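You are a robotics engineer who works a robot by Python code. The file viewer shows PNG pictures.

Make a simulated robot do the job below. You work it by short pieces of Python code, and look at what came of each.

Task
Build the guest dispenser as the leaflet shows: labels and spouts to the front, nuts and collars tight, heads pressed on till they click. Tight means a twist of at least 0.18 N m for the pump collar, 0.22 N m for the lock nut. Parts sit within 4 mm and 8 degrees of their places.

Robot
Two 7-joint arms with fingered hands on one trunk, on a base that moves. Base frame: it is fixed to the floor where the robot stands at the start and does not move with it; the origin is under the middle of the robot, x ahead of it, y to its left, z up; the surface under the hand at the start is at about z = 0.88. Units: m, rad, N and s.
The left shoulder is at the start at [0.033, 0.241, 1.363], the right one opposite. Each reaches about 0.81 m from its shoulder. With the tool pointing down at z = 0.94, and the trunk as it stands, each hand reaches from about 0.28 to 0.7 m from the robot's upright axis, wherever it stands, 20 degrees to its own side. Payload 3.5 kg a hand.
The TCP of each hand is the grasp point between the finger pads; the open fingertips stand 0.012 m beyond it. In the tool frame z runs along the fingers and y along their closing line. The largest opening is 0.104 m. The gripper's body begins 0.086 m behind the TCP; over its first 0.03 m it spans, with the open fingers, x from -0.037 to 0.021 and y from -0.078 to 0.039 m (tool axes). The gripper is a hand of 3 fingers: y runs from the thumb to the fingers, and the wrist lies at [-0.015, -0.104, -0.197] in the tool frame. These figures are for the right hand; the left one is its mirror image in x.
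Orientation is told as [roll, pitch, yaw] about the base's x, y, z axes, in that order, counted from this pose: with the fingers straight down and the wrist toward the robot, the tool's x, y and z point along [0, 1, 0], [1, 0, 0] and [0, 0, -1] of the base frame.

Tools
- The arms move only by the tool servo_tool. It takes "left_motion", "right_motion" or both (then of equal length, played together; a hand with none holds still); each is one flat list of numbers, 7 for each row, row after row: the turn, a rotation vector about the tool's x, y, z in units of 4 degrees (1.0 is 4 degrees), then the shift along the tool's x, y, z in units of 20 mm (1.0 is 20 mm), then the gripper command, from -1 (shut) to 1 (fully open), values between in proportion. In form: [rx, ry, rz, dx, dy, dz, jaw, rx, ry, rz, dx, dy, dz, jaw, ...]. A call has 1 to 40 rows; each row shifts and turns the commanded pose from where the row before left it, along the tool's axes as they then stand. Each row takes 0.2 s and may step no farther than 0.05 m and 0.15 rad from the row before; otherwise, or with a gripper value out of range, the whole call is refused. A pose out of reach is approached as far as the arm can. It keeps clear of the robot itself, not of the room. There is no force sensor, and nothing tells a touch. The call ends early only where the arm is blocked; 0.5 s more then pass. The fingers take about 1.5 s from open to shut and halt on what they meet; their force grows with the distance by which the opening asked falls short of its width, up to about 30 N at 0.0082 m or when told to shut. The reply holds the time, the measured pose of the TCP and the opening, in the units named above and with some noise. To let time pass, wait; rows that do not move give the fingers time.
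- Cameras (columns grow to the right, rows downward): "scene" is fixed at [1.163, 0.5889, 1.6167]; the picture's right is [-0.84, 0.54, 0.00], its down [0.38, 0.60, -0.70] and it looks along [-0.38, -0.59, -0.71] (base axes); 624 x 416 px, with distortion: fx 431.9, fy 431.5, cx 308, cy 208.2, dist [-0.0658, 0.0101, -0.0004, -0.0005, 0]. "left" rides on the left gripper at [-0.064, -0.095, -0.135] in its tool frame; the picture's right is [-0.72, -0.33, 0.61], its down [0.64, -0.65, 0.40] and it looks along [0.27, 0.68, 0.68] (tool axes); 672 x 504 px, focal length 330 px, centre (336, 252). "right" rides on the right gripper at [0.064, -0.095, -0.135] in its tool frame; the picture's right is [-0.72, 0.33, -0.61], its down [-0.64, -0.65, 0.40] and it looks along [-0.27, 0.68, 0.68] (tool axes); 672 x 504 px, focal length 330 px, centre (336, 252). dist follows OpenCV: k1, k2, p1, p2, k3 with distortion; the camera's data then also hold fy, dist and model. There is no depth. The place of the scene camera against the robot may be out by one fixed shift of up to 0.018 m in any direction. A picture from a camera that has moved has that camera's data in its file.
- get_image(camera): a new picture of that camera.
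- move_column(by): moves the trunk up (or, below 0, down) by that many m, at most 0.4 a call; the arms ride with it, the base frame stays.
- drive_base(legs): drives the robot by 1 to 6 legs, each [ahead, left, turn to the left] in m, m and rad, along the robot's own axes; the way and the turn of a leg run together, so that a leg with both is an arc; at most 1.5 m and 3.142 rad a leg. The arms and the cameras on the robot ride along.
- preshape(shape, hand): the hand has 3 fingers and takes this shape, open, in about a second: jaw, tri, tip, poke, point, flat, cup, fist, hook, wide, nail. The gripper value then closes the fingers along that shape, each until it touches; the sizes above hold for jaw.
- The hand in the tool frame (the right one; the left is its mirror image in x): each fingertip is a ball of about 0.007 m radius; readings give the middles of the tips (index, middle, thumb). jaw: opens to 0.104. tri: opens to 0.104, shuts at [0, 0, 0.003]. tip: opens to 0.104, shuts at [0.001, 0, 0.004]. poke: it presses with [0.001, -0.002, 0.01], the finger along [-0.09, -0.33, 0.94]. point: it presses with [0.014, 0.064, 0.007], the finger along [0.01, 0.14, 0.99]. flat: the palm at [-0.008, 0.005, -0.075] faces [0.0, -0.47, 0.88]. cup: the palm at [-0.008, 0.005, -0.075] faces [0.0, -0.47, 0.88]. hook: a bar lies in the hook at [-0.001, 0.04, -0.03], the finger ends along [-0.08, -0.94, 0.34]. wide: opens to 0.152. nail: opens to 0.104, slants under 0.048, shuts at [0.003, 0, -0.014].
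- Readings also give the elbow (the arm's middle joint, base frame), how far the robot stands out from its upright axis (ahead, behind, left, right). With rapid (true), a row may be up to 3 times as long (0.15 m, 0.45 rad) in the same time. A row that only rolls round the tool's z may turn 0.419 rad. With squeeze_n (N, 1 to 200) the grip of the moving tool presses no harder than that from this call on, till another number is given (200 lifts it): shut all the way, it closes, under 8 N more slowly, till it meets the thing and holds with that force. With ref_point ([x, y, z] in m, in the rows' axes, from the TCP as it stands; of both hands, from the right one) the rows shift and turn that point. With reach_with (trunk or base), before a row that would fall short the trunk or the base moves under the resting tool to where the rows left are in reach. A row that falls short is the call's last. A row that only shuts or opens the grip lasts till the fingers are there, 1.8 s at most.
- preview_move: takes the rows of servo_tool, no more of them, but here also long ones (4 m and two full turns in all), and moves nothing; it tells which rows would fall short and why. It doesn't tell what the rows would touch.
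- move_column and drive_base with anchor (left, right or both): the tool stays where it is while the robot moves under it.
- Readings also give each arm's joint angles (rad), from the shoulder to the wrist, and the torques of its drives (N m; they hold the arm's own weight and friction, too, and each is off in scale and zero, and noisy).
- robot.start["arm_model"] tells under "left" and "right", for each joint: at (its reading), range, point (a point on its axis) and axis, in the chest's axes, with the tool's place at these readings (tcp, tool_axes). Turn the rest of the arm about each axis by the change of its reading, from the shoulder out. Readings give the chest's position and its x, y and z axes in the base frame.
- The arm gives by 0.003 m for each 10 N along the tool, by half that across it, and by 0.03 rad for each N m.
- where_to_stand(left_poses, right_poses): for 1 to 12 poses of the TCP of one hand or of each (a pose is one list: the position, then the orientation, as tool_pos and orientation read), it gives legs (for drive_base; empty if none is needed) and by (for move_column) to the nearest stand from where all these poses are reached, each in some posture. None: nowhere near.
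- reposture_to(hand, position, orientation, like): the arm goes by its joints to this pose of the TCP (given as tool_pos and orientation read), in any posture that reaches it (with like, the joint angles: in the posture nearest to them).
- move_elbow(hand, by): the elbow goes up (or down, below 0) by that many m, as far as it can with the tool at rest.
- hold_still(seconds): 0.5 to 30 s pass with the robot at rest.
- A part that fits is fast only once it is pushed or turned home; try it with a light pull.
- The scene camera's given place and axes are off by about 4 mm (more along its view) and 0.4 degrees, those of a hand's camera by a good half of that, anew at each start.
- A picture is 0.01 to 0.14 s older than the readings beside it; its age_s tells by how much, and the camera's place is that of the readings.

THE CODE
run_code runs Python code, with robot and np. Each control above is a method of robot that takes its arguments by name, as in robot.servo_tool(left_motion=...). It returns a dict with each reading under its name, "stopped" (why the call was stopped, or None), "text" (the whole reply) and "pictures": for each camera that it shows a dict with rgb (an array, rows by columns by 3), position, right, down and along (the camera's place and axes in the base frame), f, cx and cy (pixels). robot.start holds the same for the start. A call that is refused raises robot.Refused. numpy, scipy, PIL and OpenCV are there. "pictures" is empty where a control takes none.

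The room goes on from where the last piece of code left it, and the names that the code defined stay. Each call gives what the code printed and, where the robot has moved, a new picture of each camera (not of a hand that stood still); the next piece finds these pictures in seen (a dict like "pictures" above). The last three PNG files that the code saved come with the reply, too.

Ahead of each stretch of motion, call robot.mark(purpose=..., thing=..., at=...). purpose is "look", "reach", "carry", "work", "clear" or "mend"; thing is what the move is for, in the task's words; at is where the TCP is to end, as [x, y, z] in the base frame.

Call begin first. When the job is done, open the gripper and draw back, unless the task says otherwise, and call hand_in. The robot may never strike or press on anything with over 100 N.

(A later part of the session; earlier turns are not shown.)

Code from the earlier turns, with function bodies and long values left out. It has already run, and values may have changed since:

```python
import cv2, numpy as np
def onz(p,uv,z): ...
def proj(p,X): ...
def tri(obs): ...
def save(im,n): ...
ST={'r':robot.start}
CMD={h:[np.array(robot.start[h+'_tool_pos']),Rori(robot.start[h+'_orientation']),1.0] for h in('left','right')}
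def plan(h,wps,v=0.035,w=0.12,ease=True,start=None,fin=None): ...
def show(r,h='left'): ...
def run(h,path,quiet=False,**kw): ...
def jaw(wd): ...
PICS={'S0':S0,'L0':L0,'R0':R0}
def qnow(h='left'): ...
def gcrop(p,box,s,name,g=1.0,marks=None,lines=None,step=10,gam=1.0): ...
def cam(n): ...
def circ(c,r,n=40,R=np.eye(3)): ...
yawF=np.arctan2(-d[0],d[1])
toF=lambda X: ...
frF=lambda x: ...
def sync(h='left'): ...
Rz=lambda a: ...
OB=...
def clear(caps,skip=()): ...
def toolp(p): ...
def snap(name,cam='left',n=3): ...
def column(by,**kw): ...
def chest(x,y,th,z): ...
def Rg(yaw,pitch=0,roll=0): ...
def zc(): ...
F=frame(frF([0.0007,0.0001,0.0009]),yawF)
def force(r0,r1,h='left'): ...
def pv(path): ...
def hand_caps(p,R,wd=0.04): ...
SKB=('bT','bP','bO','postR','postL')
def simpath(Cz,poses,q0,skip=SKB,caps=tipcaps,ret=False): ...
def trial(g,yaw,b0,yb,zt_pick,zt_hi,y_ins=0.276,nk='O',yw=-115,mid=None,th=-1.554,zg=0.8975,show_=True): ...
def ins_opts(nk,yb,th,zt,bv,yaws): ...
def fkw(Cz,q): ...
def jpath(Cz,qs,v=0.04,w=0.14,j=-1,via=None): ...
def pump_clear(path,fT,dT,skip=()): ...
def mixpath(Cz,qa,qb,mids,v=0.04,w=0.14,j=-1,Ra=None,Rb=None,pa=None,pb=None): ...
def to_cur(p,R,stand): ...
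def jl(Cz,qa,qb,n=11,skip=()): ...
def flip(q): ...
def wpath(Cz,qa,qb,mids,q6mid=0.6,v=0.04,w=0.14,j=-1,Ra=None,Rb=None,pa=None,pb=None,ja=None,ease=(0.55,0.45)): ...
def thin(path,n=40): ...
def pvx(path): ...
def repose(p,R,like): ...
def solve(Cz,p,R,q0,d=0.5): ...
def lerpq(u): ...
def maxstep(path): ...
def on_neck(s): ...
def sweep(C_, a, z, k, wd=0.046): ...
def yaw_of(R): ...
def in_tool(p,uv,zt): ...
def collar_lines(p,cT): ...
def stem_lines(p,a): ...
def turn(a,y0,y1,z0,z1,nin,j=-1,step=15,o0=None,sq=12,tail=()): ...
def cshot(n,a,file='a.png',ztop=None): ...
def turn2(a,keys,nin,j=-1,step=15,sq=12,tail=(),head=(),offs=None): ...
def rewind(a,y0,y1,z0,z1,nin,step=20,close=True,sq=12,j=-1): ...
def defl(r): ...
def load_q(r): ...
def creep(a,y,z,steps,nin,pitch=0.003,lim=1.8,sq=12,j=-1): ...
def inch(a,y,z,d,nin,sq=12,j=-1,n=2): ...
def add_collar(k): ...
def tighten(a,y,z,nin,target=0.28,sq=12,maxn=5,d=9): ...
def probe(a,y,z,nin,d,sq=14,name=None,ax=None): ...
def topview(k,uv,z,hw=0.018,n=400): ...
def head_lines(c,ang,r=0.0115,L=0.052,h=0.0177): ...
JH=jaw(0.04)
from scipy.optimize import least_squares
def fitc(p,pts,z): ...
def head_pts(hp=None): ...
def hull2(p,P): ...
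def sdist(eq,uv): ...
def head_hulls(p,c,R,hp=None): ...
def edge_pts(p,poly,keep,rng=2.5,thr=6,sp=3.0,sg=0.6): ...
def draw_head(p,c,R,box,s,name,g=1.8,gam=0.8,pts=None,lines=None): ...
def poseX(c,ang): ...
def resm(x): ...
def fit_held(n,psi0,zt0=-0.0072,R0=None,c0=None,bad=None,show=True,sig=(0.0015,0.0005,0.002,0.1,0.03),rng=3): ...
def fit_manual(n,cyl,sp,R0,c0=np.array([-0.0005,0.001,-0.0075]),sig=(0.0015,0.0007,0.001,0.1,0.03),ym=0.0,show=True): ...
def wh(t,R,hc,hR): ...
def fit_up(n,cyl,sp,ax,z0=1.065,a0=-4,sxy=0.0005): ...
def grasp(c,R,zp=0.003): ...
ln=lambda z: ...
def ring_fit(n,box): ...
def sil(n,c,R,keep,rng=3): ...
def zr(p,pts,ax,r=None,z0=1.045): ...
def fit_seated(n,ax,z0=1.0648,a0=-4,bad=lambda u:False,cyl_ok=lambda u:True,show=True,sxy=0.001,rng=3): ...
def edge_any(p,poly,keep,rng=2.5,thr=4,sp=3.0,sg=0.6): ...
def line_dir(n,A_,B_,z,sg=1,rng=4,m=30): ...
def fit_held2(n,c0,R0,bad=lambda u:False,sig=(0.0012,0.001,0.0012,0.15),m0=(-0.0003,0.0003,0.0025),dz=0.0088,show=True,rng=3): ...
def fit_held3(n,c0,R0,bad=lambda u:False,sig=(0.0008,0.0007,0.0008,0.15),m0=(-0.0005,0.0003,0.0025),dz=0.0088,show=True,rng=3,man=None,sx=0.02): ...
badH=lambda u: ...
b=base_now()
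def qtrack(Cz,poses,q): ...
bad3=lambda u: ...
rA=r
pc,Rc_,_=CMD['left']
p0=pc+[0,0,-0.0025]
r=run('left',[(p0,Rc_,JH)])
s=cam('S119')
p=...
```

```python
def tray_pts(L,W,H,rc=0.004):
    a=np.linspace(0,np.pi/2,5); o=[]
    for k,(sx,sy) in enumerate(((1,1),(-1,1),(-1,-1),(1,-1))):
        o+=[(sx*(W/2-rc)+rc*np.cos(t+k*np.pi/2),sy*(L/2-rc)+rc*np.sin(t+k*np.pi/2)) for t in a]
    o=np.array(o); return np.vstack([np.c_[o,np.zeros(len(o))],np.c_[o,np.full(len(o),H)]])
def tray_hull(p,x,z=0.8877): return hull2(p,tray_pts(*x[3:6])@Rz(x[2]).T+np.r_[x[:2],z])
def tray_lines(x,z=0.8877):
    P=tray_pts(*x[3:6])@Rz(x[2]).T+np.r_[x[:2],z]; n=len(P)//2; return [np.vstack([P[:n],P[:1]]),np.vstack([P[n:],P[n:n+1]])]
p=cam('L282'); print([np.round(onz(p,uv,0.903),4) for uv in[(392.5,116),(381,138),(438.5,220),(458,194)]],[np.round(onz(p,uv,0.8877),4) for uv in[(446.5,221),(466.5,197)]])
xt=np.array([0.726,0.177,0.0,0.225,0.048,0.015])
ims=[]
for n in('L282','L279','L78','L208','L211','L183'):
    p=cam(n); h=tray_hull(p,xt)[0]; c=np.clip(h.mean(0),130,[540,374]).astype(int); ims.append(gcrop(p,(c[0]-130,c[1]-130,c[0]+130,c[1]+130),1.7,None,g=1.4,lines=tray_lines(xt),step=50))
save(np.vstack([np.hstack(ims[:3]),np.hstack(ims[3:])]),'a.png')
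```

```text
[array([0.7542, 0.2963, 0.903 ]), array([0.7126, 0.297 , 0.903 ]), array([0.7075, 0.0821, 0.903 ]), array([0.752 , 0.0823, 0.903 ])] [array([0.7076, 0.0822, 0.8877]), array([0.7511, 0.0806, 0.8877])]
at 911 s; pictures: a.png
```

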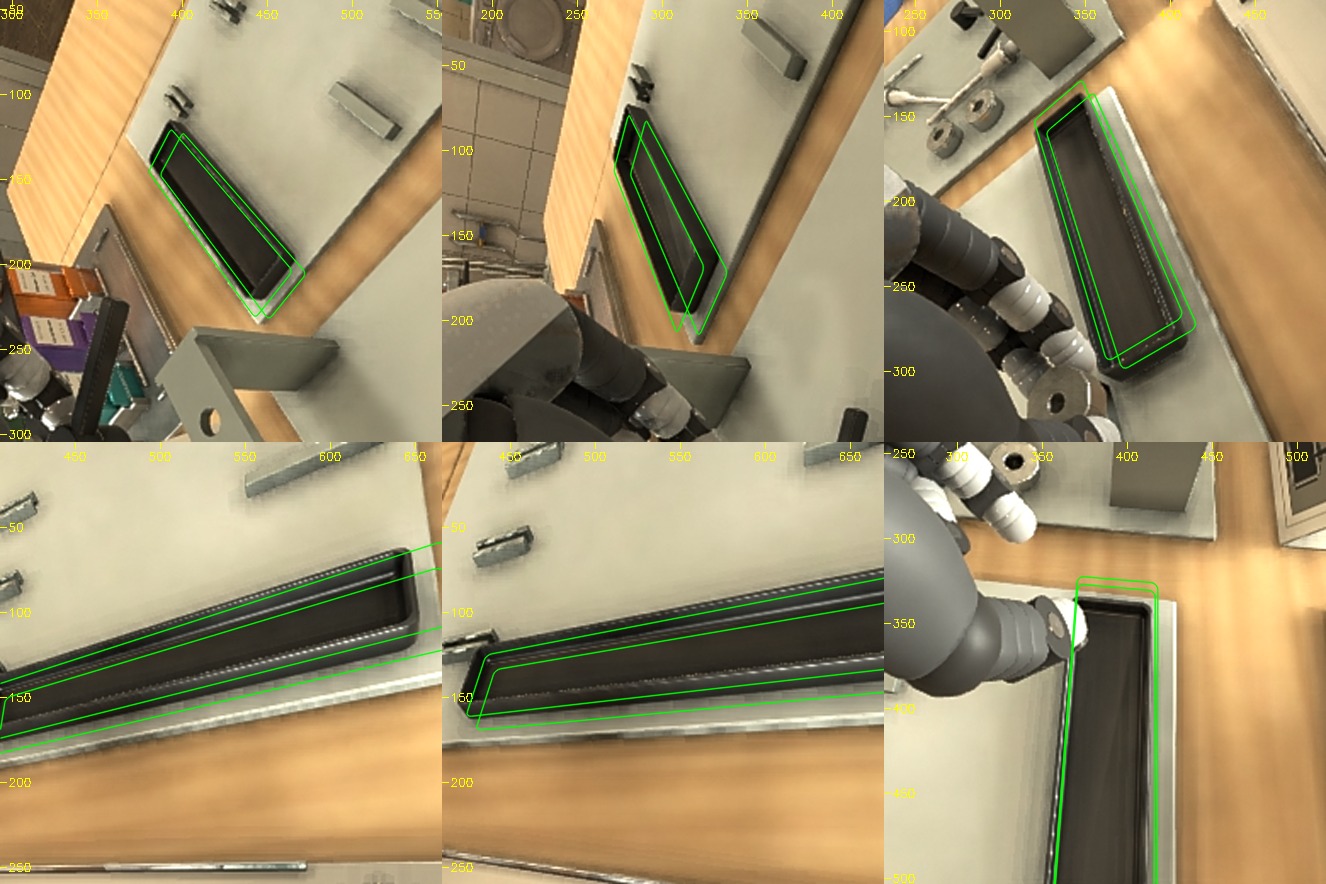

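```python
xt=np.array([0.7315,0.189,-0.015,0.216,0.045,0.015])
VW=('L282','L279','L280','L78','L208','L211','L183','L204','L218','S119')
def okpt(n,u): return 3<u[0]<668 and 3<u[1]<500 and not(n=='L183' and u[0]<380 and u[1]<375) and not(n=='L78' and u[1]>280 and u[0]<372) and not (n in('L204','L218') and u[1]>175 and u[0]<380)
for it,rg in enumerate((5,3,2)):
    ET={n:edge_pts(cam(n),tray_hull(cam(n),xt)[0],lambda u:okpt(n,u),rng=rg,thr=10,sp=4) for n in VW}
    CM={n:cam(n) for n in VW}
    def res(x):
        out=[]
        for i,n in enumerate(VW):
            xx=x[:6].copy(); xx[:2]+=x[6+3*i:8+3*i]; out.append(sdist(tray_hull(CM[n],xx,0.8877+x[8+3*i])[1],ET[n])/0.5)
        return np.concatenate(out+[x[6:]/0.0004])
    s=least_squares(res,np.r_[xt,np.zeros(3*len(VW))],loss='soft_l1',x_scale=np.r_[1e-3,1e-3,.01,1e-3,1e-3,1e-3,[1e-3]*3*len(VW)]); xt=s.x[:6]
print(np.round(xt,4),np.degrees(xt[2]),np.round(s.x[6:].reshape(-1,3)*1e3,1).tolist())
ims=[]
for n in('L282','L279','L78','L208','L211','L183'):
    p=cam(n); h=tray_hull(p,xt)[0]; c=np.clip(h.mean(0),130,[540,374]).astype(int); ims.append(gcrop(p,(c[0]-130,c[1]-130,c[0]+130,c[1]+130),1.7,None,g=1.4,lines=tray_lines(xt),step=50))
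save(np.vstack([np.hstack(ims[:3]),np.hstack(ims[3:])]),'a.png')
gcrop(cam('L260'),(440,190,672,504),3.5,'b.png',g=1.2,step=20)
gcrop(cam('L288'),(470,150,672,360),5,'c.png',g=1.2,step=20);
```

```text
[ 0.7312  0.1874 -0.0167  0.2178  0.0466  0.0162] -0.9564545410040239 [[0.1, 1.6, 0.2], [-0.2, 0.3, 0.7], [-0.4, 0.1, 0.8], [-0.8, -0.2, 0.9], [0.6, 0.4, 0.5], [0.1, 0.6, 1.6], [-0.1, -0.8, 1.4], [0.6, -0.8, 2.6], [0.9, -0.8, 1.9], [-0.3, -0.2, 0.1]]
at 911 s; pictures: a.png, b.png, c.png
```

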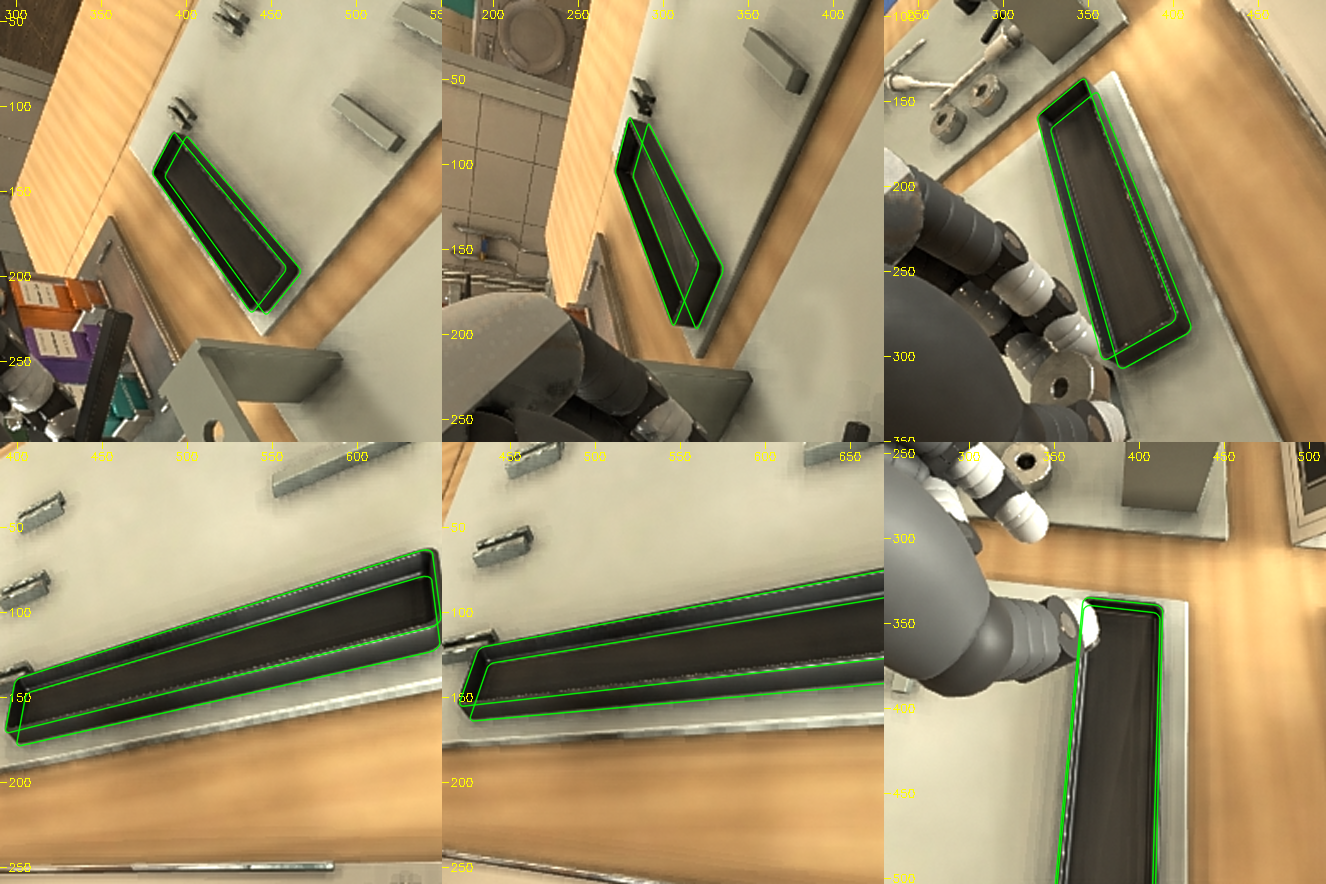

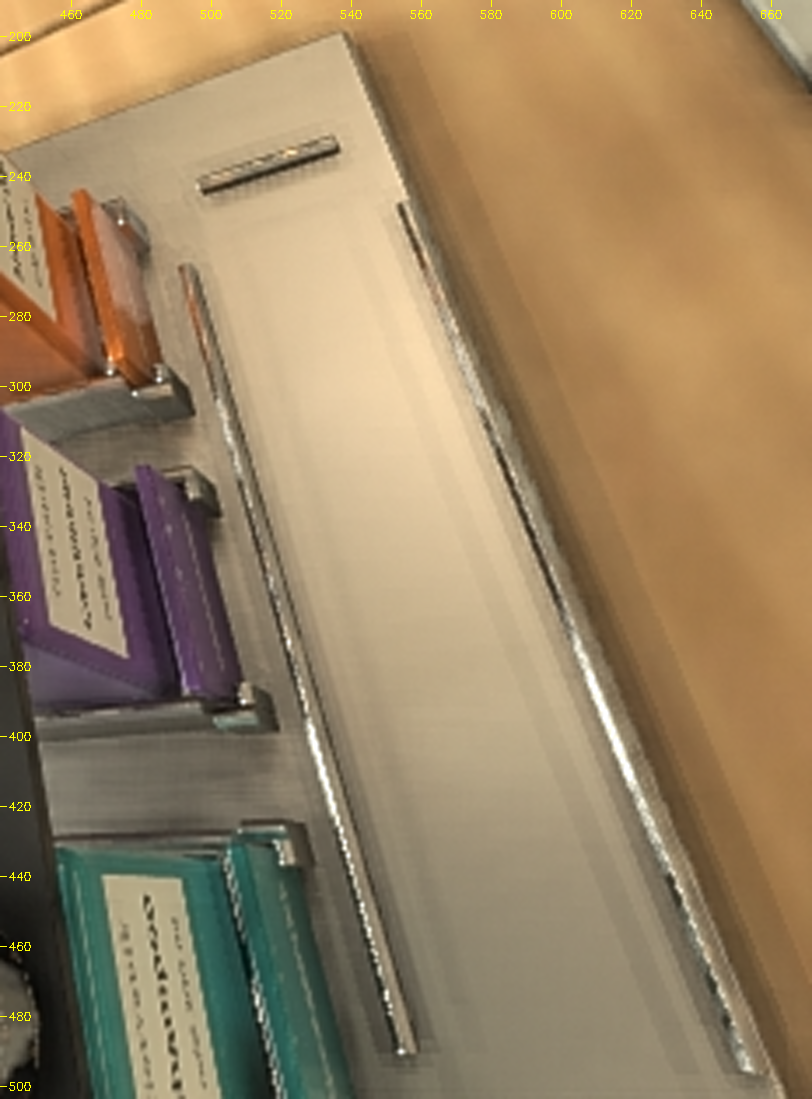

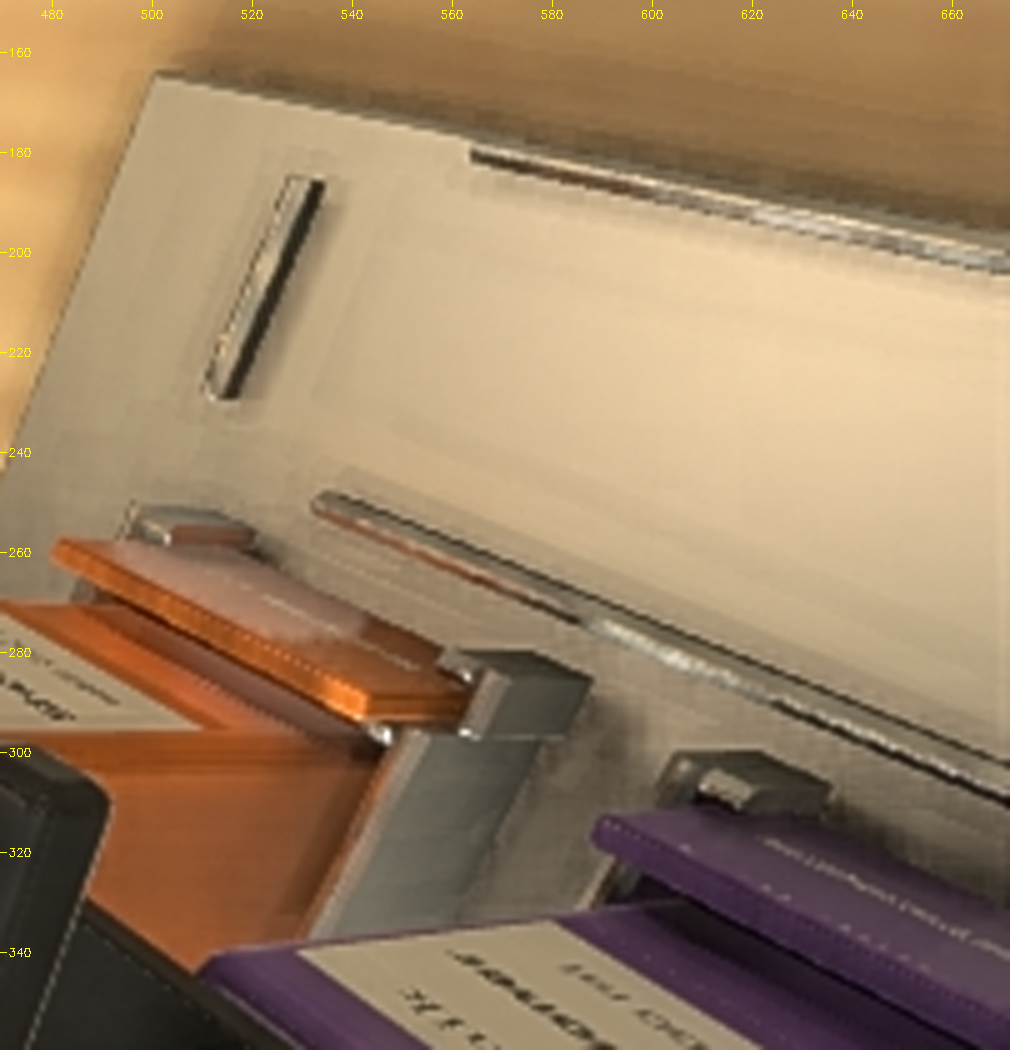

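```python
zf=F[0][2]; print(F[0],yawF)
def Fxy(n,uv,h): return np.round(toF(onz(cam(n),uv,zf+h))*1e3,1)
print('L288 end rail (orange side) inner bottom edge',Fxy('L288',(534.5,186),0),Fxy('L288',(517,229),0),' inner top',Fxy('L288',(532,185.5),0.003),Fxy('L288',(513.5,228.5),0.003))
print('L288 rear rail front-top edge',Fxy('L288',(536,248),0.003),Fxy('L288',(670,302.5),0.003),'front rail inner bottom',Fxy('L288',(564,182),0),Fxy('L288',(670,204.5),0))
print('L260 rear rail',Fxy('L260',(495,265),0.0),Fxy('L260',(558.5,490),0.0),'front rail inner',Fxy('L260',(553.5,249),0.0015),Fxy('L260',(650,495),0.0015),'end',Fxy('L260',(498,245),0),Fxy('L260',(537,233),0))
for a_,b_ in((('L260',(493,266)),('L288',(534,249))),(('L260',(555,248)),('L288',(564,179.5))),(('L260',(534,230)),('L288',(529.5,185))),(('L260',(461.5,244.5)),('L288',(481,257.5))),(('L260',(538,199.5)),('L288',(501,164)))):
    X=tri([a_,b_]) if isinstance(tri([a_,b_]),np.ndarray) else tri([a_,b_])[0]; print(np.round(toF(X)*1e3,1))
def rails(x0=0.0465,x1=0.0965,y1=0.1115,h=0.003,w=0.004):
    Ls=[]
    for (xa,xb,ya,yb) in((x0-w,x0,-.088,.088),(x1,x1+w,-.088,.088),(.055,.088,y1,y1+w),(.055,.088,-y1-w,-y1)):
        Ls.append(np.array([frF([x_,y_,h]) for x_,y_ in((xa,ya),(xb,ya),(xb,yb),(xa,yb),(xa,ya))]))
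    return Ls
gcrop(cam('L260'),(470,215,672,504),4,'b.png',g=1.0,step=20,lines=rails())
gcrop(cam('L298'),(350,370,460,504),7,'c.png',g=1.2,step=10,lines=rails());
```

```text
[0.5078 0.2181 0.8887] -0.06930465019014269
L288 end rail (orange side) inner bottom edge [ 90.7 112.7   0. ] [ 55.6 112.1   0. ]  inner top [ 90.6 112.8   3. ] [ 55.4 113.1   3. ]
L288 rear rail front-top edge [47.8 89.9  3. ] [47.8  9.1  3. ] front rail inner bottom [98.1 92.9  0. ] [98.1 31.9  0. ]
L260 rear rail [45.4 94.   0. ] [ 45.6 -88.5   0. ] front rail inner [96.5 92.9  1.5] [ 96.3 -88.3   1.5] end [ 53.2 114.5   0. ] [ 88.8 114.4   0. ]
Traceback (most recent call last):
  File "code469", line 7, in <module>
    X=tri([a_,b_]) if isinstance(tri([a_,b_]),np.ndarray) else tri([a_,b_])[0]; print(np.round(toF(X)*1e3,1))
                                 ~~~^^^^^^^^^
  File "code2", line 37, in tri
    v=ray(p,uv);M=np.eye(3)-np.outer(v,v);A+=M;b+=M@p['position']
  File "code2", line 16, in ray
    K,d=Kd(p)
        ~~^^^
  File "code2", line 12, in Kd
    K=np.array([[p['f'],0,p['cx']],[0,p.get('fy',p['f']),p['cy']],[0,0,1.]])
                 ~^^^^^
TypeError: string indices must be integers, not 'str'
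at 911 s; pictures: none, as the robot has not moved
```

```python
for a_,b_ in((('L260',(493,266)),('L288',(534,249))),(('L260',(555,248)),('L288',(564,179.5))),(('L260',(534,230)),('L288',(529.5,185))),(('L260',(461.5,244.5)),('L288',(481,257.5))),(('L260',(538,199.5)),('L288',(501,164)))):
    X=tri([(cam(a_[0]),a_[1]),(cam(b_[0]),b_[1])]); X=X if isinstance(X,np.ndarray) else X[0]; print(np.round(toF(X)*1e3,1))
def rails(x0=0.0465,x1=0.0965,y1=0.1125,h=0.003,w=0.004):
    Ls=[]
    for (xa,xb,ya,yb) in((x0-w,x0,-.09,.09),(x1,x1+w,-.09,.09),(.054,.089,y1,y1+w),(.054,.089,-y1-w,-y1)):
        Ls.append(np.array([frF([x_,y_,h]) for x_,y_ in((xa,ya),(xb,ya),(xb,yb),(xa,yb),(xa,ya))]))
    return Ls
gcrop(cam('L260'),(470,215,672,504),4,'b.png',g=1.0,step=20,lines=rails())
gcrop(cam('L298'),(350,370,460,504),7,'c.png',g=1.2,step=10,lines=rails());
gcrop(cam('L288'),(490,160,672,320),6,'a.png',g=1.2,step=20,lines=rails());
```

```text
[43.6 96.6 -6.6]
[98.7 91.6  4.3]
[ 89.  117.5   0.5]
[ 28.  109.8  31.9]
[100.7 149.6   0. ]
at 911 s; pictures: b.png, c.png, a.png
```

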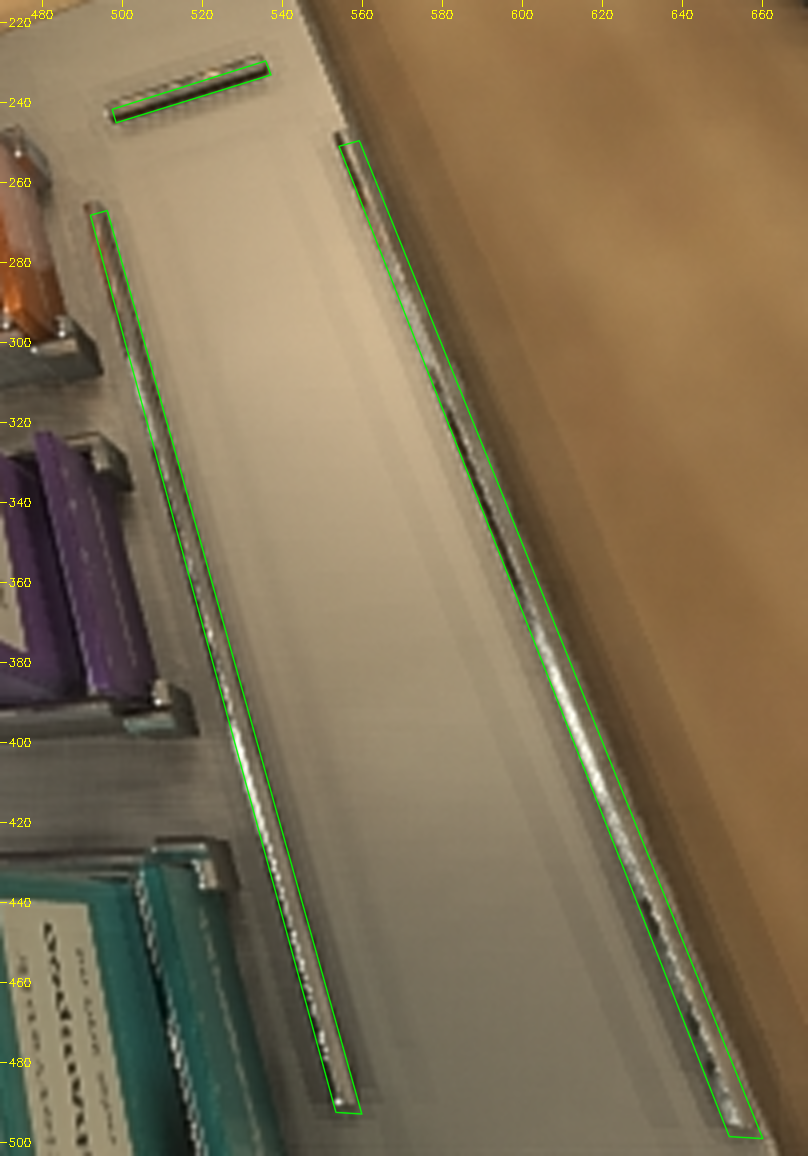

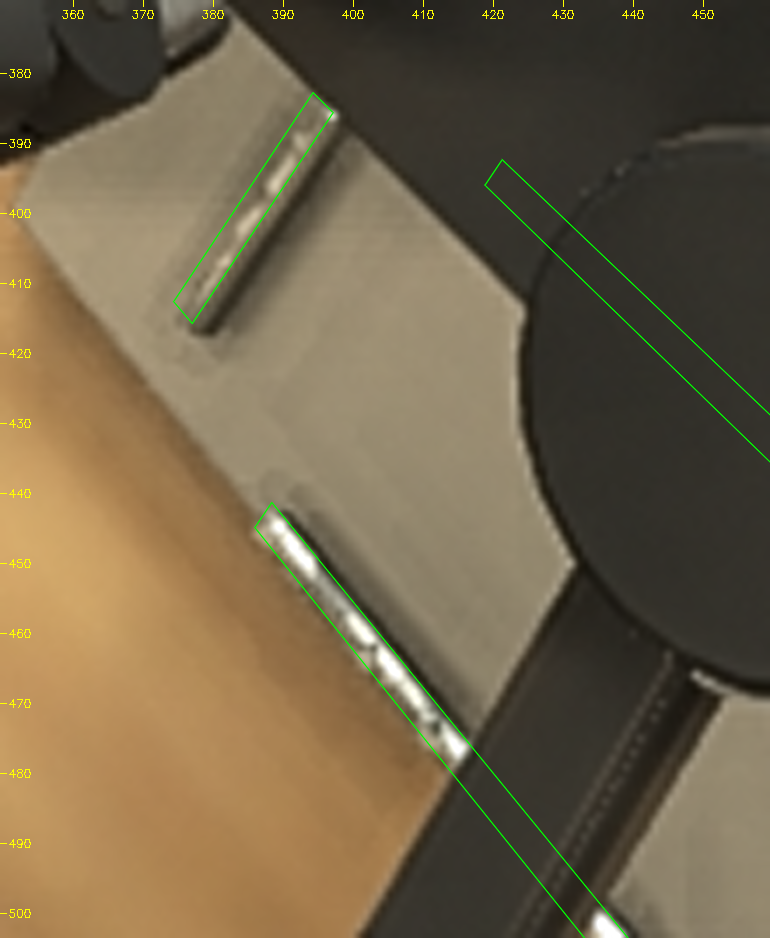

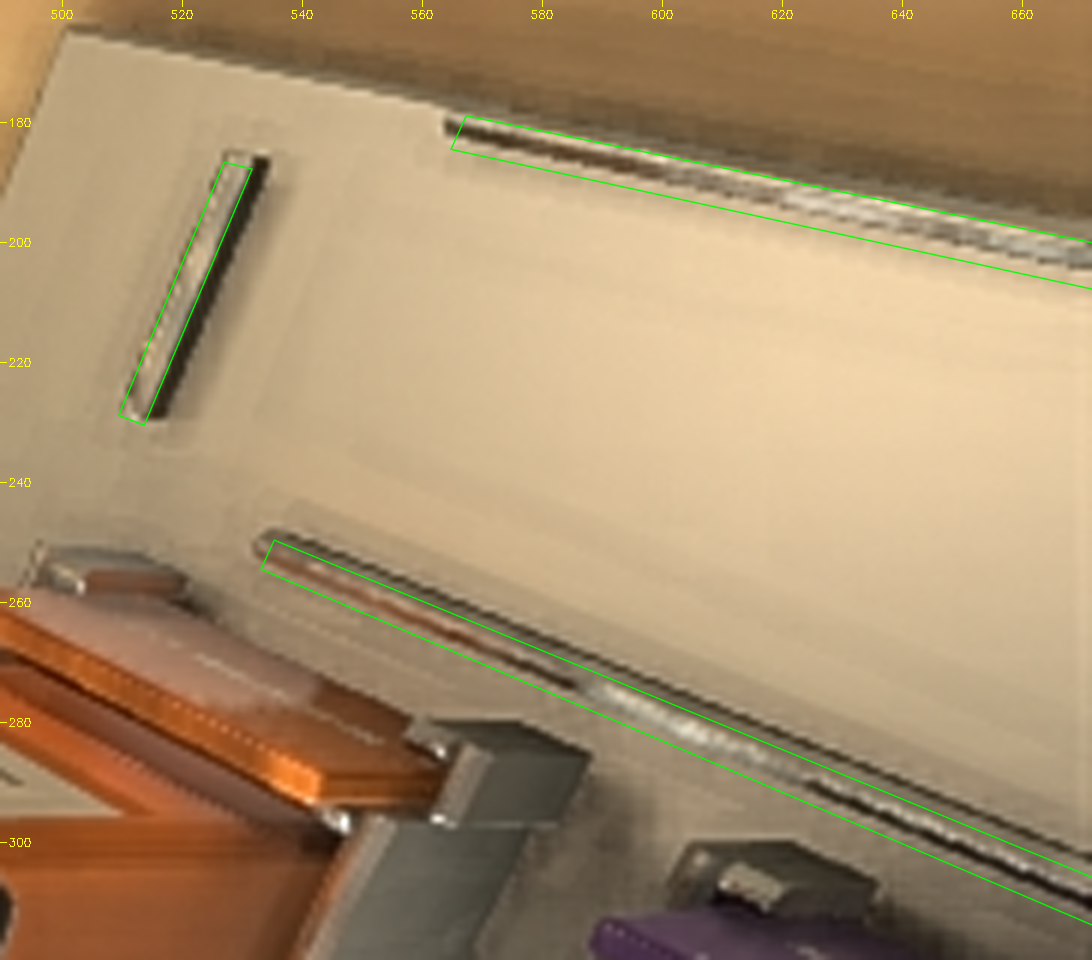

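```python
OB['hT']=(np.array([[0.5022,0.142,1.055]]+[[0.5022+d*np.cos(-.08),0.142+d*np.sin(-.08),1.056] for d in(0.02,0.03,0.04,0.047)]),0.010)
OB['plates']=(np.array([frF([0.032,y_,z_]) for y_ in np.arange(-.11,.111,.005) for z_ in(0.01,0.02,0.03)]),0.004)
DT=xt.copy(); YD=np.degrees(DT[2])-180; RD=Rg(np.radians(YD)); WALL=0.0022
def tray_tcp(c,yaw_t,zb,h=0.0105): 
    Rr=Rg(yaw_t-np.pi); return np.r_[np.array(c[:2])+(Rz(yaw_t)@[DT[4]/2-WALL/2,0,0])[:2],zb+h]-Rr@[0.001,-0.0003,0.0035],Rr
pkD,RD=tray_tcp(DT[:2],DT[2],0.8877); plD,RDp=tray_tcp(frF([0.072,0,0]),yawF,zf); print(pkD,plD)
pc,Rc_,_=CMD['left']; q_now=qnow(); JD=jaw(0.022)
for ZD in(1.32,1.36,1.40,1.44):
    up=1.56-ZD; hov=pkD+[0,0,0.045]; Cz=chest(*b,1.56)
    go=plan('left',[(pc+[0.002,0,0.032],Rc_,JH),(pc+[0.07,0.005,0.055],Rg(np.radians(-128)),JH),(hov+[0,0,up],RD,JH)],v=0.035,w=0.13)
    o=simpath(Cz,go,q_now,SKB+('pT','cT','nT','hT')); print(ZD,'go',len(go),o)
    if isinstance(o[0],str): continue
    zs=np.linspace(1.56,ZD,8); o2=simpath([chest(*b,z) for z in zs],[(hov+[0,0,z-ZD],RD,JD) for z in zs],o[-1],(),caps=hand_caps); print('   col',o2)
    pth=plan('left',[(pkD,RD,JD)],v=0.01,start=(hov,RD,JD))+plan('left',[(pkD+[-0.01,0,0.03],RD,-1),(plD+[0.02,0,0.025],RDp,-1),(plD,RDp,-1)],v=0.02,start=(pkD,RD,-1))
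    print('   pick+place',simpath(chest(*b,ZD),pth,o2[-1],(),caps=hand_caps))
print(clear(hand_caps(plD,RDp,0.022))[:4])
```

```text
[0.7531 0.188  0.9017] [0.6016 0.2126 0.9027]
1.32 go 12 ((0.33, 4, 1), 'step 0.23', (0.036, 'th', 'hP', 0), array([-0.03,  1.85, -1.61,  1.36, -0.06,  1.13, -0.16]))
   col ((0.72, 2, 0), 'step 0.03', (0.123, 'upper', 'leaflet', 7), array([-0.06,  1.84, -1.65,  1.35,  0.04,  1.12, -0.28]))
   pick+place ((0.5, 4, 15), 'step 0.09', (0.009, 'mid', 'bP', 16), array([-0.18,  1.82, -1.68,  1.89,  0.23,  0.57, -0.59]))
1.36 go 12 ((0.33, 4, 1), 'step 0.23', (0.036, 'th', 'hP', 0), array([-0.08,  1.73, -1.57,  1.26, -0.05,  1.11, -0.17]))
   col ((0.84, 2, 0), 'step 0.03', (0.137, 'mid', 'hP', 4), array([-0.11,  1.72, -1.6 ,  1.25,  0.03,  1.11, -0.26]))
   pick+place ((0.61, 4, 14), 'step 0.10', (0.009, 'mid', 'bP', 16), array([-0.19,  1.69, -1.64,  1.78,  0.19,  0.55, -0.52]))
1.4 go 12 ((0.33, 4, 1), 'step 0.23', (0.036, 'th', 'hP', 0), array([-0.11,  1.59, -1.53,  1.12, -0.05,  1.11, -0.16]))
   col ((0.9, 6, 0), 'step 0.01', (0.137, 'mid', 'hP', 3), array([-0.13,  1.59, -1.55,  1.12,  0.  ,  1.11, -0.22]))
   pick+place ((0.72, 4, 14), 'step 0.12', (0.009, 'mid', 'bP', 16), array([-0.2 ,  1.57, -1.6 ,  1.65,  0.13,  0.55, -0.44]))
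1.44 go 12 ((0.33, 4, 1), 'step 0.23', (0.036, 'th', 'hP', 0), array([-0.15,  1.45, -1.46,  0.95, -0.09,  1.14, -0.13]))
   col ((0.87, 6, 0), 'step 0.01', (0.137, 'mid', 'hP', 2), array([-0.15,  1.44, -1.49,  0.94, -0.04,  1.13, -0.18]))
   pick+place ((0.59, 4, 5), 'step 0.16', (0.009, 'mid', 'bP', 16), array([-0.19,  1.44, -1.58,  1.5 ,  0.07,  0.56, -0.36]))
[(0.01, 'mid', 'bP'), (0.01, 'mid', 'plates'), (0.01, 'mid2', 'plates'), (0.011, 'mid2', 'bP')]
at 911 s; pictures: none, as the robot has not moved
```

```python
ZD=1.44; hov=pkD+[0,0,0.075]
go=plan('left',[(pc+[0.002,0,0.032],Rc_,JH),(pc+[0.07,0.005,0.05],Rg(np.radians(-128)),JH),(hov+[0,0,zc()-ZD],RD,JH)],v=0.035,w=0.13)
tx=pv(go); print(tx,maxstep(go),[np.round(x_[0]-pc,3) for x_ in go[:3]])
if tx.startswith('every'):
    robot.mark(purpose='reach',thing='drip tray',at=[float(x_) for x_ in pkD])
    r=run('left',go,squeeze_n=15)
    snap('L299'); snap('S120','scene',6)
    r=robot.preshape(shape='jaw',hand='left'); ST['r']=r; CMD['left'][2]=1.0; show(r); print(r['left_fingertips'])
    column(ZD-zc()); sync()
    snap('L300')
    p=cam('L300'); gcrop(p,(150,100,672,504),2,'a.png',g=1.3,lines=tray_lines(DT),step=50)
    save(PICS['L299']['rgb'],'b.png')
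```

```text
every row is in reach (np.float64(0.03750097027195901), np.float64(0.11866210235994636)) [array([0.001, 0.   , 0.021]), array([0.011, 0.   , 0.039]), array([0.047, 0.003, 0.048])]
t 913.8 stop: None | left [0.7511 0.1867 1.1   ] [-0.001 -0.008  3.132] w 0.0391 | err mm [-2.  -1.3  1.7] mrad [1. 8. 7.]
   q [0.084, 1.562, -1.749, 1.087, -0.023, 1.117, -0.175] tau [-1.12, 13.98, -0.91, -2.11, -0.03, 0.61, 0.03] el [0.7092, 0.1235, 1.531] chest [0.1692, 0.0612, 1.5616]
t 914.7 stop: None | left [0.7513 0.187  1.1   ] [-0.002 -0.004  3.13 ] w 0.0928 | err mm [-1.8 -1.   1.7] mrad [2. 4. 5.]
   q [0.084, 1.562, -1.751, 1.089, -0.021, 1.115, -0.175] tau [-0.75, 13.9, -0.62, -2.08, -0.12, 0.75, 0.08] el [0.7092, 0.1235, 1.531] chest [0.1693, 0.0612, 1.5616]
[[-0.0061, 0.0581, 0.0023], [0.0109, 0.0529, 0.004], [-0.0009, -0.0589, 0.0015]]
t 916.9 stop: None | left [0.7518 0.1869 0.9779] [-0.002 -0.004  3.13 ] w 0.1038 | err mm [-1.3 -1.1  1.2] mrad [2. 4. 5.]
   q [-0.134, 1.562, -1.534, 1.086, -0.009, 1.117, -0.192] tau [-0.6, 13.13, -0.6, -2.38, -0.18, 0.8, 0.12] el [0.7082, 0.1198, 1.4078] chest [0.1706, 0.0556, 1.4394]
   chest axes [[0.1508, -0.9885, -0.0147], [0.9886, 0.1508, 0.0], [0.0022, -0.0145, 0.9999]] right [-0.1144, -0.4485, 1.2724]
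at 917 s; pictures: scene, right, left, a.png, b.png
```

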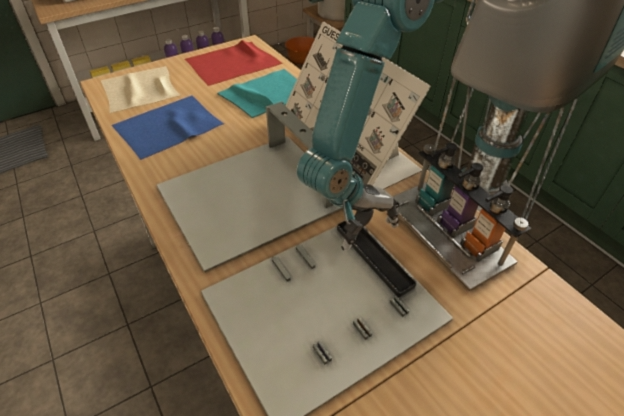

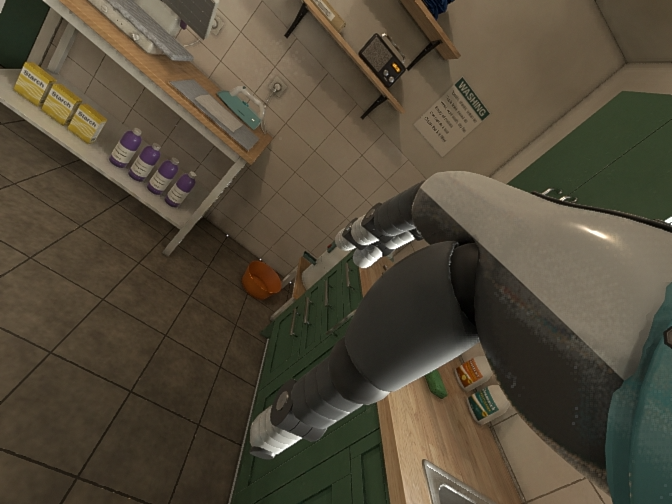

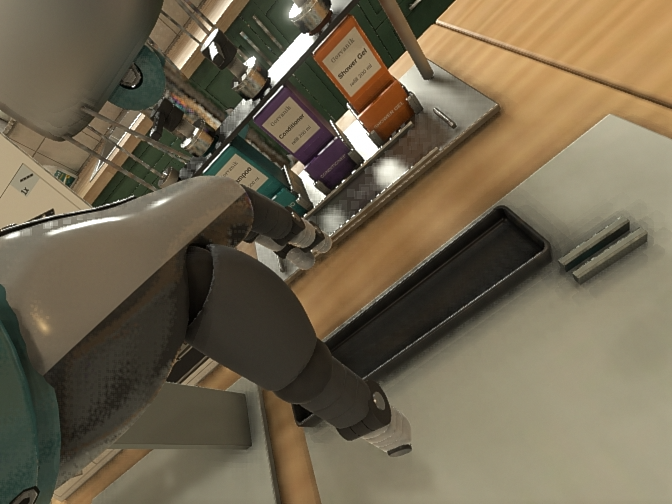

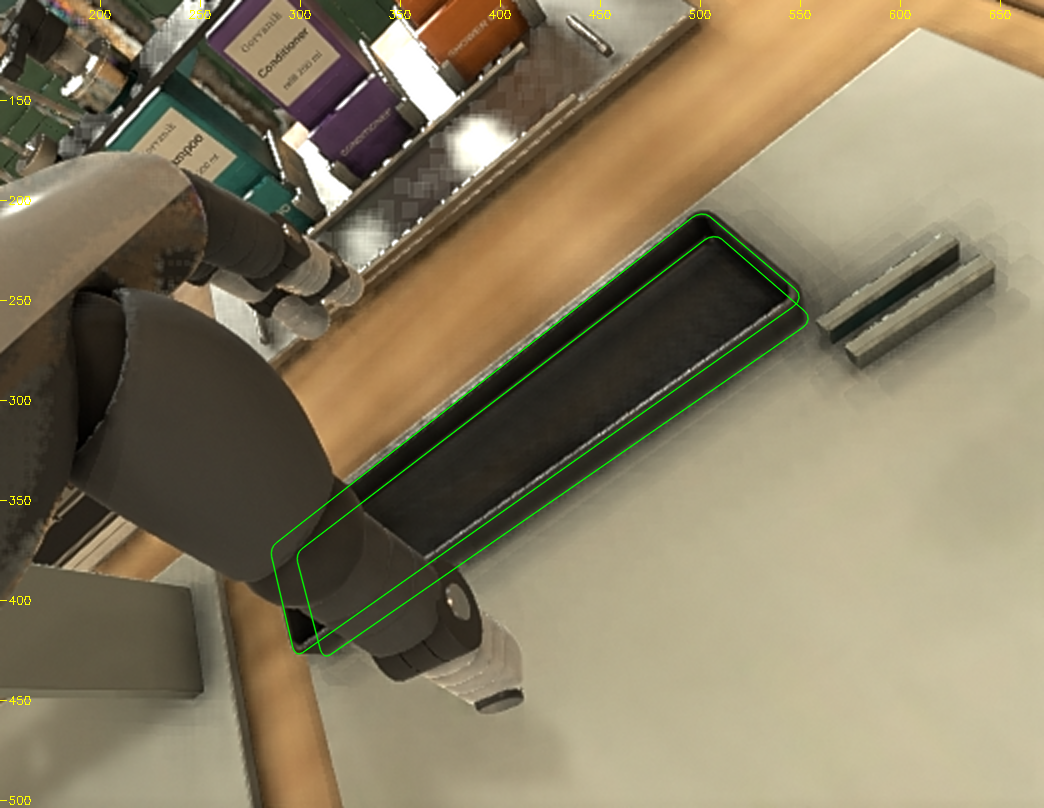

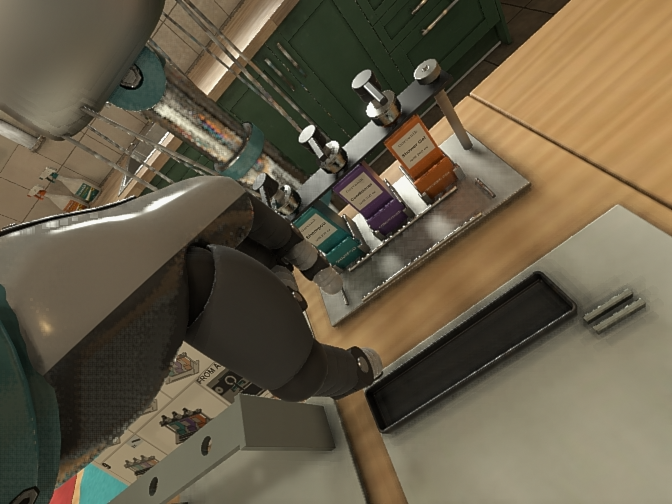

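```python
def fit_tray(n,x0,z=0.8877,ok=lambda u:True,free=(0,1,2),rngs=(4,2.5,2)):
    p=cam(n); x=np.array(x0,float); free=list(free)
    for rg in rngs:
        Ee=edge_pts(p,tray_hull(p,x,z)[0],lambda u:3<u[0]<668 and 3<u[1]<500 and ok(u),rng=rg,thr=8,sp=3)
        def res(v): xx=x.copy(); xx[free]=v; return sdist(tray_hull(p,xx,z)[1],Ee)/0.5
        s=least_squares(res,x[free],loss='soft_l1',x_scale=np.array([1e-3,1e-3,.01,1e-3,1e-3,1e-3])[free]); x[free]=s.x
    print(n,np.round(x,4),'yaw %.2f'%np.degrees(x[2]),'rms %.2f'%(np.std(s.fun)*.5),len(Ee)); return x
a_=fit_tray('L299',DT,ok=lambda u:not(u[0]<385 and u[1]<390),free=(0,1,2,3,4))
b_=fit_tray('L300',DT,ok=lambda u:u[0]>385 or (u[1]>410 and u[0]<318),free=(0,1,2,3,4))
p=cam('L299'); im=gcrop(p,(240,55,420,225),6,None,g=1.2,gam=.9)
T_=lambda uv:(np.asarray(uv,float)-[240,55]+.5)*6-.5
HEADS={'T':([0.5015,0.1412,1.0637],-4.5),'P':([0.508,0.219,1.0637],-0.5),'O':([0.5134,0.2969,1.0637],-3)}
for c_,a in HEADS.values():
    for poly,_ in head_hulls(p,np.array(c_),Rz(np.radians(a))): cv2.polylines(im,[np.round(T_(poly)*16).astype(np.int32)],True,(0,255,0),1,cv2.LINE_AA,4)
save(im,'a.png')
s=cam('S120'); im=gcrop(s,(420,130,525,215),10,None,g=1.6,gam=.9); T_=lambda uv:(np.asarray(uv,float)-[420,130]+.5)*10-.5
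for c_,a in HEADS.values():
    for poly,_ in head_hulls(s,np.array(c_),Rz(np.radians(a))): cv2.polylines(im,[np.round(T_(poly)*16).astype(np.int32)],True,(0,255,0),1,cv2.LINE_AA,4)
save(im,'b.png')
```

```text
L299 [ 0.7302  0.1879 -0.0149  0.2201  0.0456  0.0162] yaw -0.86 rms 0.24 174
L300 [ 0.7307  0.188  -0.0147  0.2199  0.0461  0.0162] yaw -0.84 rms 0.26 122
at 917 s; pictures: a.png, b.png
```

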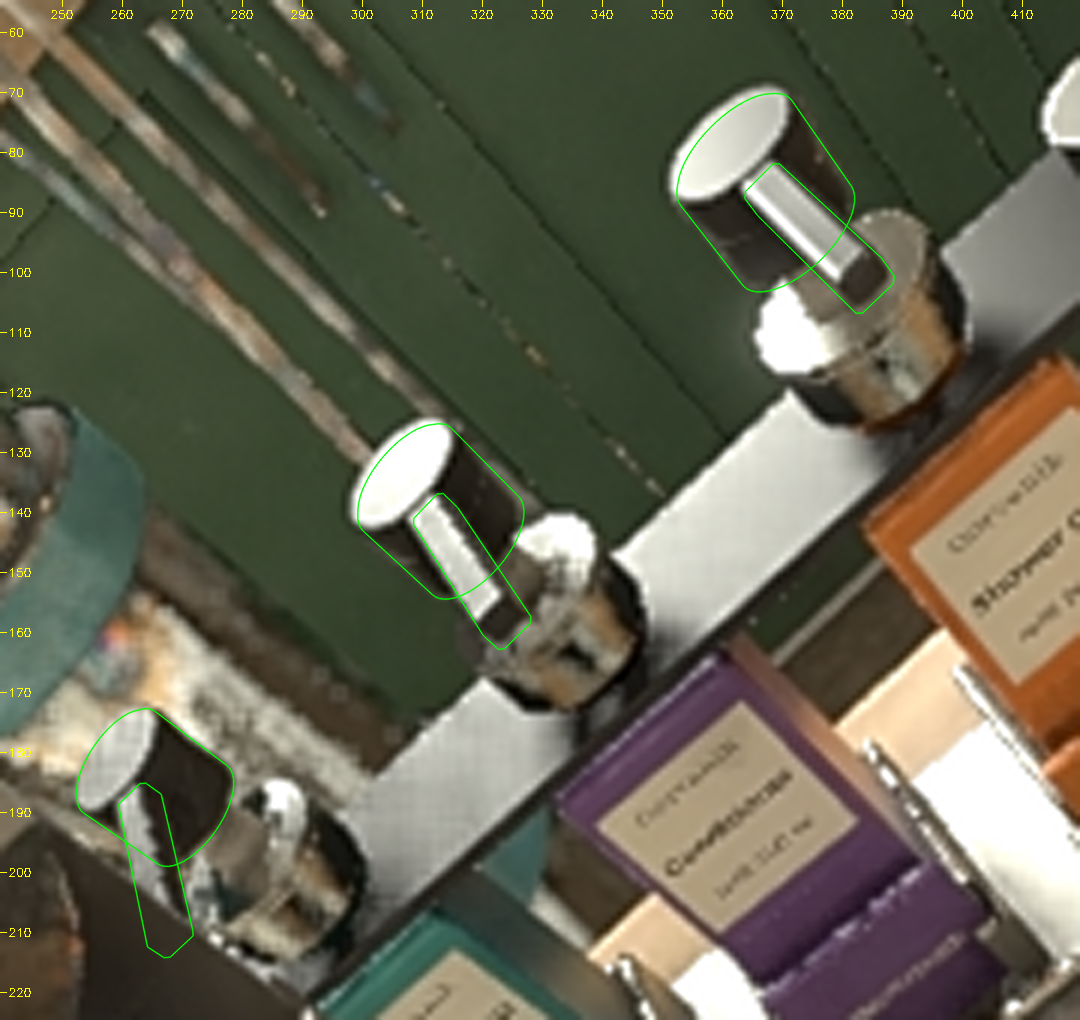

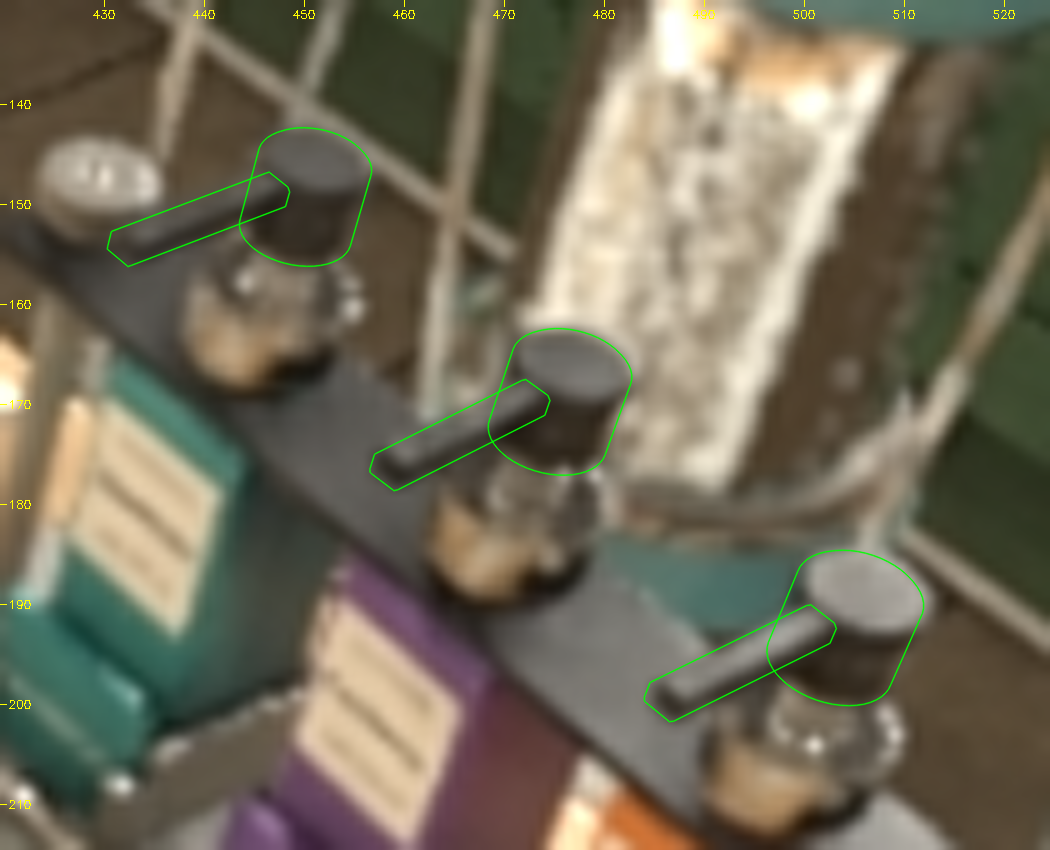

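```python
DT=np.array([0.7305,0.188,-0.0148,0.220,0.046,0.016])
pkD,RD=tray_tcp(DT[:2],DT[2],0.8877); plD,RDp=tray_tcp(frF([0.072,0,0]),yawF,zf); print(pkD,plD)
path=plan('left',[(pkD+[0,0,0.022],RD,JD)],v=0.01); path=[(p_,R_,JD if i>0 else (JD+1)/2) for i,(p_,R_,j) in enumerate(path)]
print(pv(path),len(path))
r=run('left',path); print(r['left_fingertips'])
snap('L301'); p=cam('L301'); t,R=toolp(p)
b_=fit_tray('L301',DT,ok=lambda u:u[0]>385 or (u[1]>405 and u[0]<330))
tips=np.array(r['left_fingertips'])@R.T+t; print(np.round(tips,4), 'front wall x',b_[0]+0.022)
gcrop(p,(200,180,600,470),2.6,'a.png',g=1.5,lines=tray_lines(b_),step=50);
```

```text
[0.7521 0.1887 0.9017] [0.6013 0.2127 0.9027]
every row is in reach 7
t 918.7 stop: None | left [0.7516 0.1885 0.9235] [0.003 0.004 3.124] w 0.0225 | err mm [-0.5 -0.2 -0.2] mrad [-3. -4. -3.]
   q [-0.12, 1.349, -1.52, 0.815, -0.038, 1.169, -0.182] tau [-1.68, 13.83, -0.57, -2.19, -0.08, 0.61, 0.06] el [0.6938, 0.1282, 1.3456] chest [0.1707, 0.0553, 1.4393]
[[-0.0063, 0.0159, 0.0045], [0.0117, 0.017, 0.0042], [0.0005, -0.0178, 0.0028]]
L301 [ 0.729   0.1877 -0.0136  0.22    0.046   0.016 ] yaw -0.78 rms 0.27 146
[[0.736  0.1956 0.9196]
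 [0.7346 0.1776 0.9199]
 [0.7696 0.1883 0.9214]] front wall x 0.7510348208904418
at 919 s; pictures: scene, left, a.png
```

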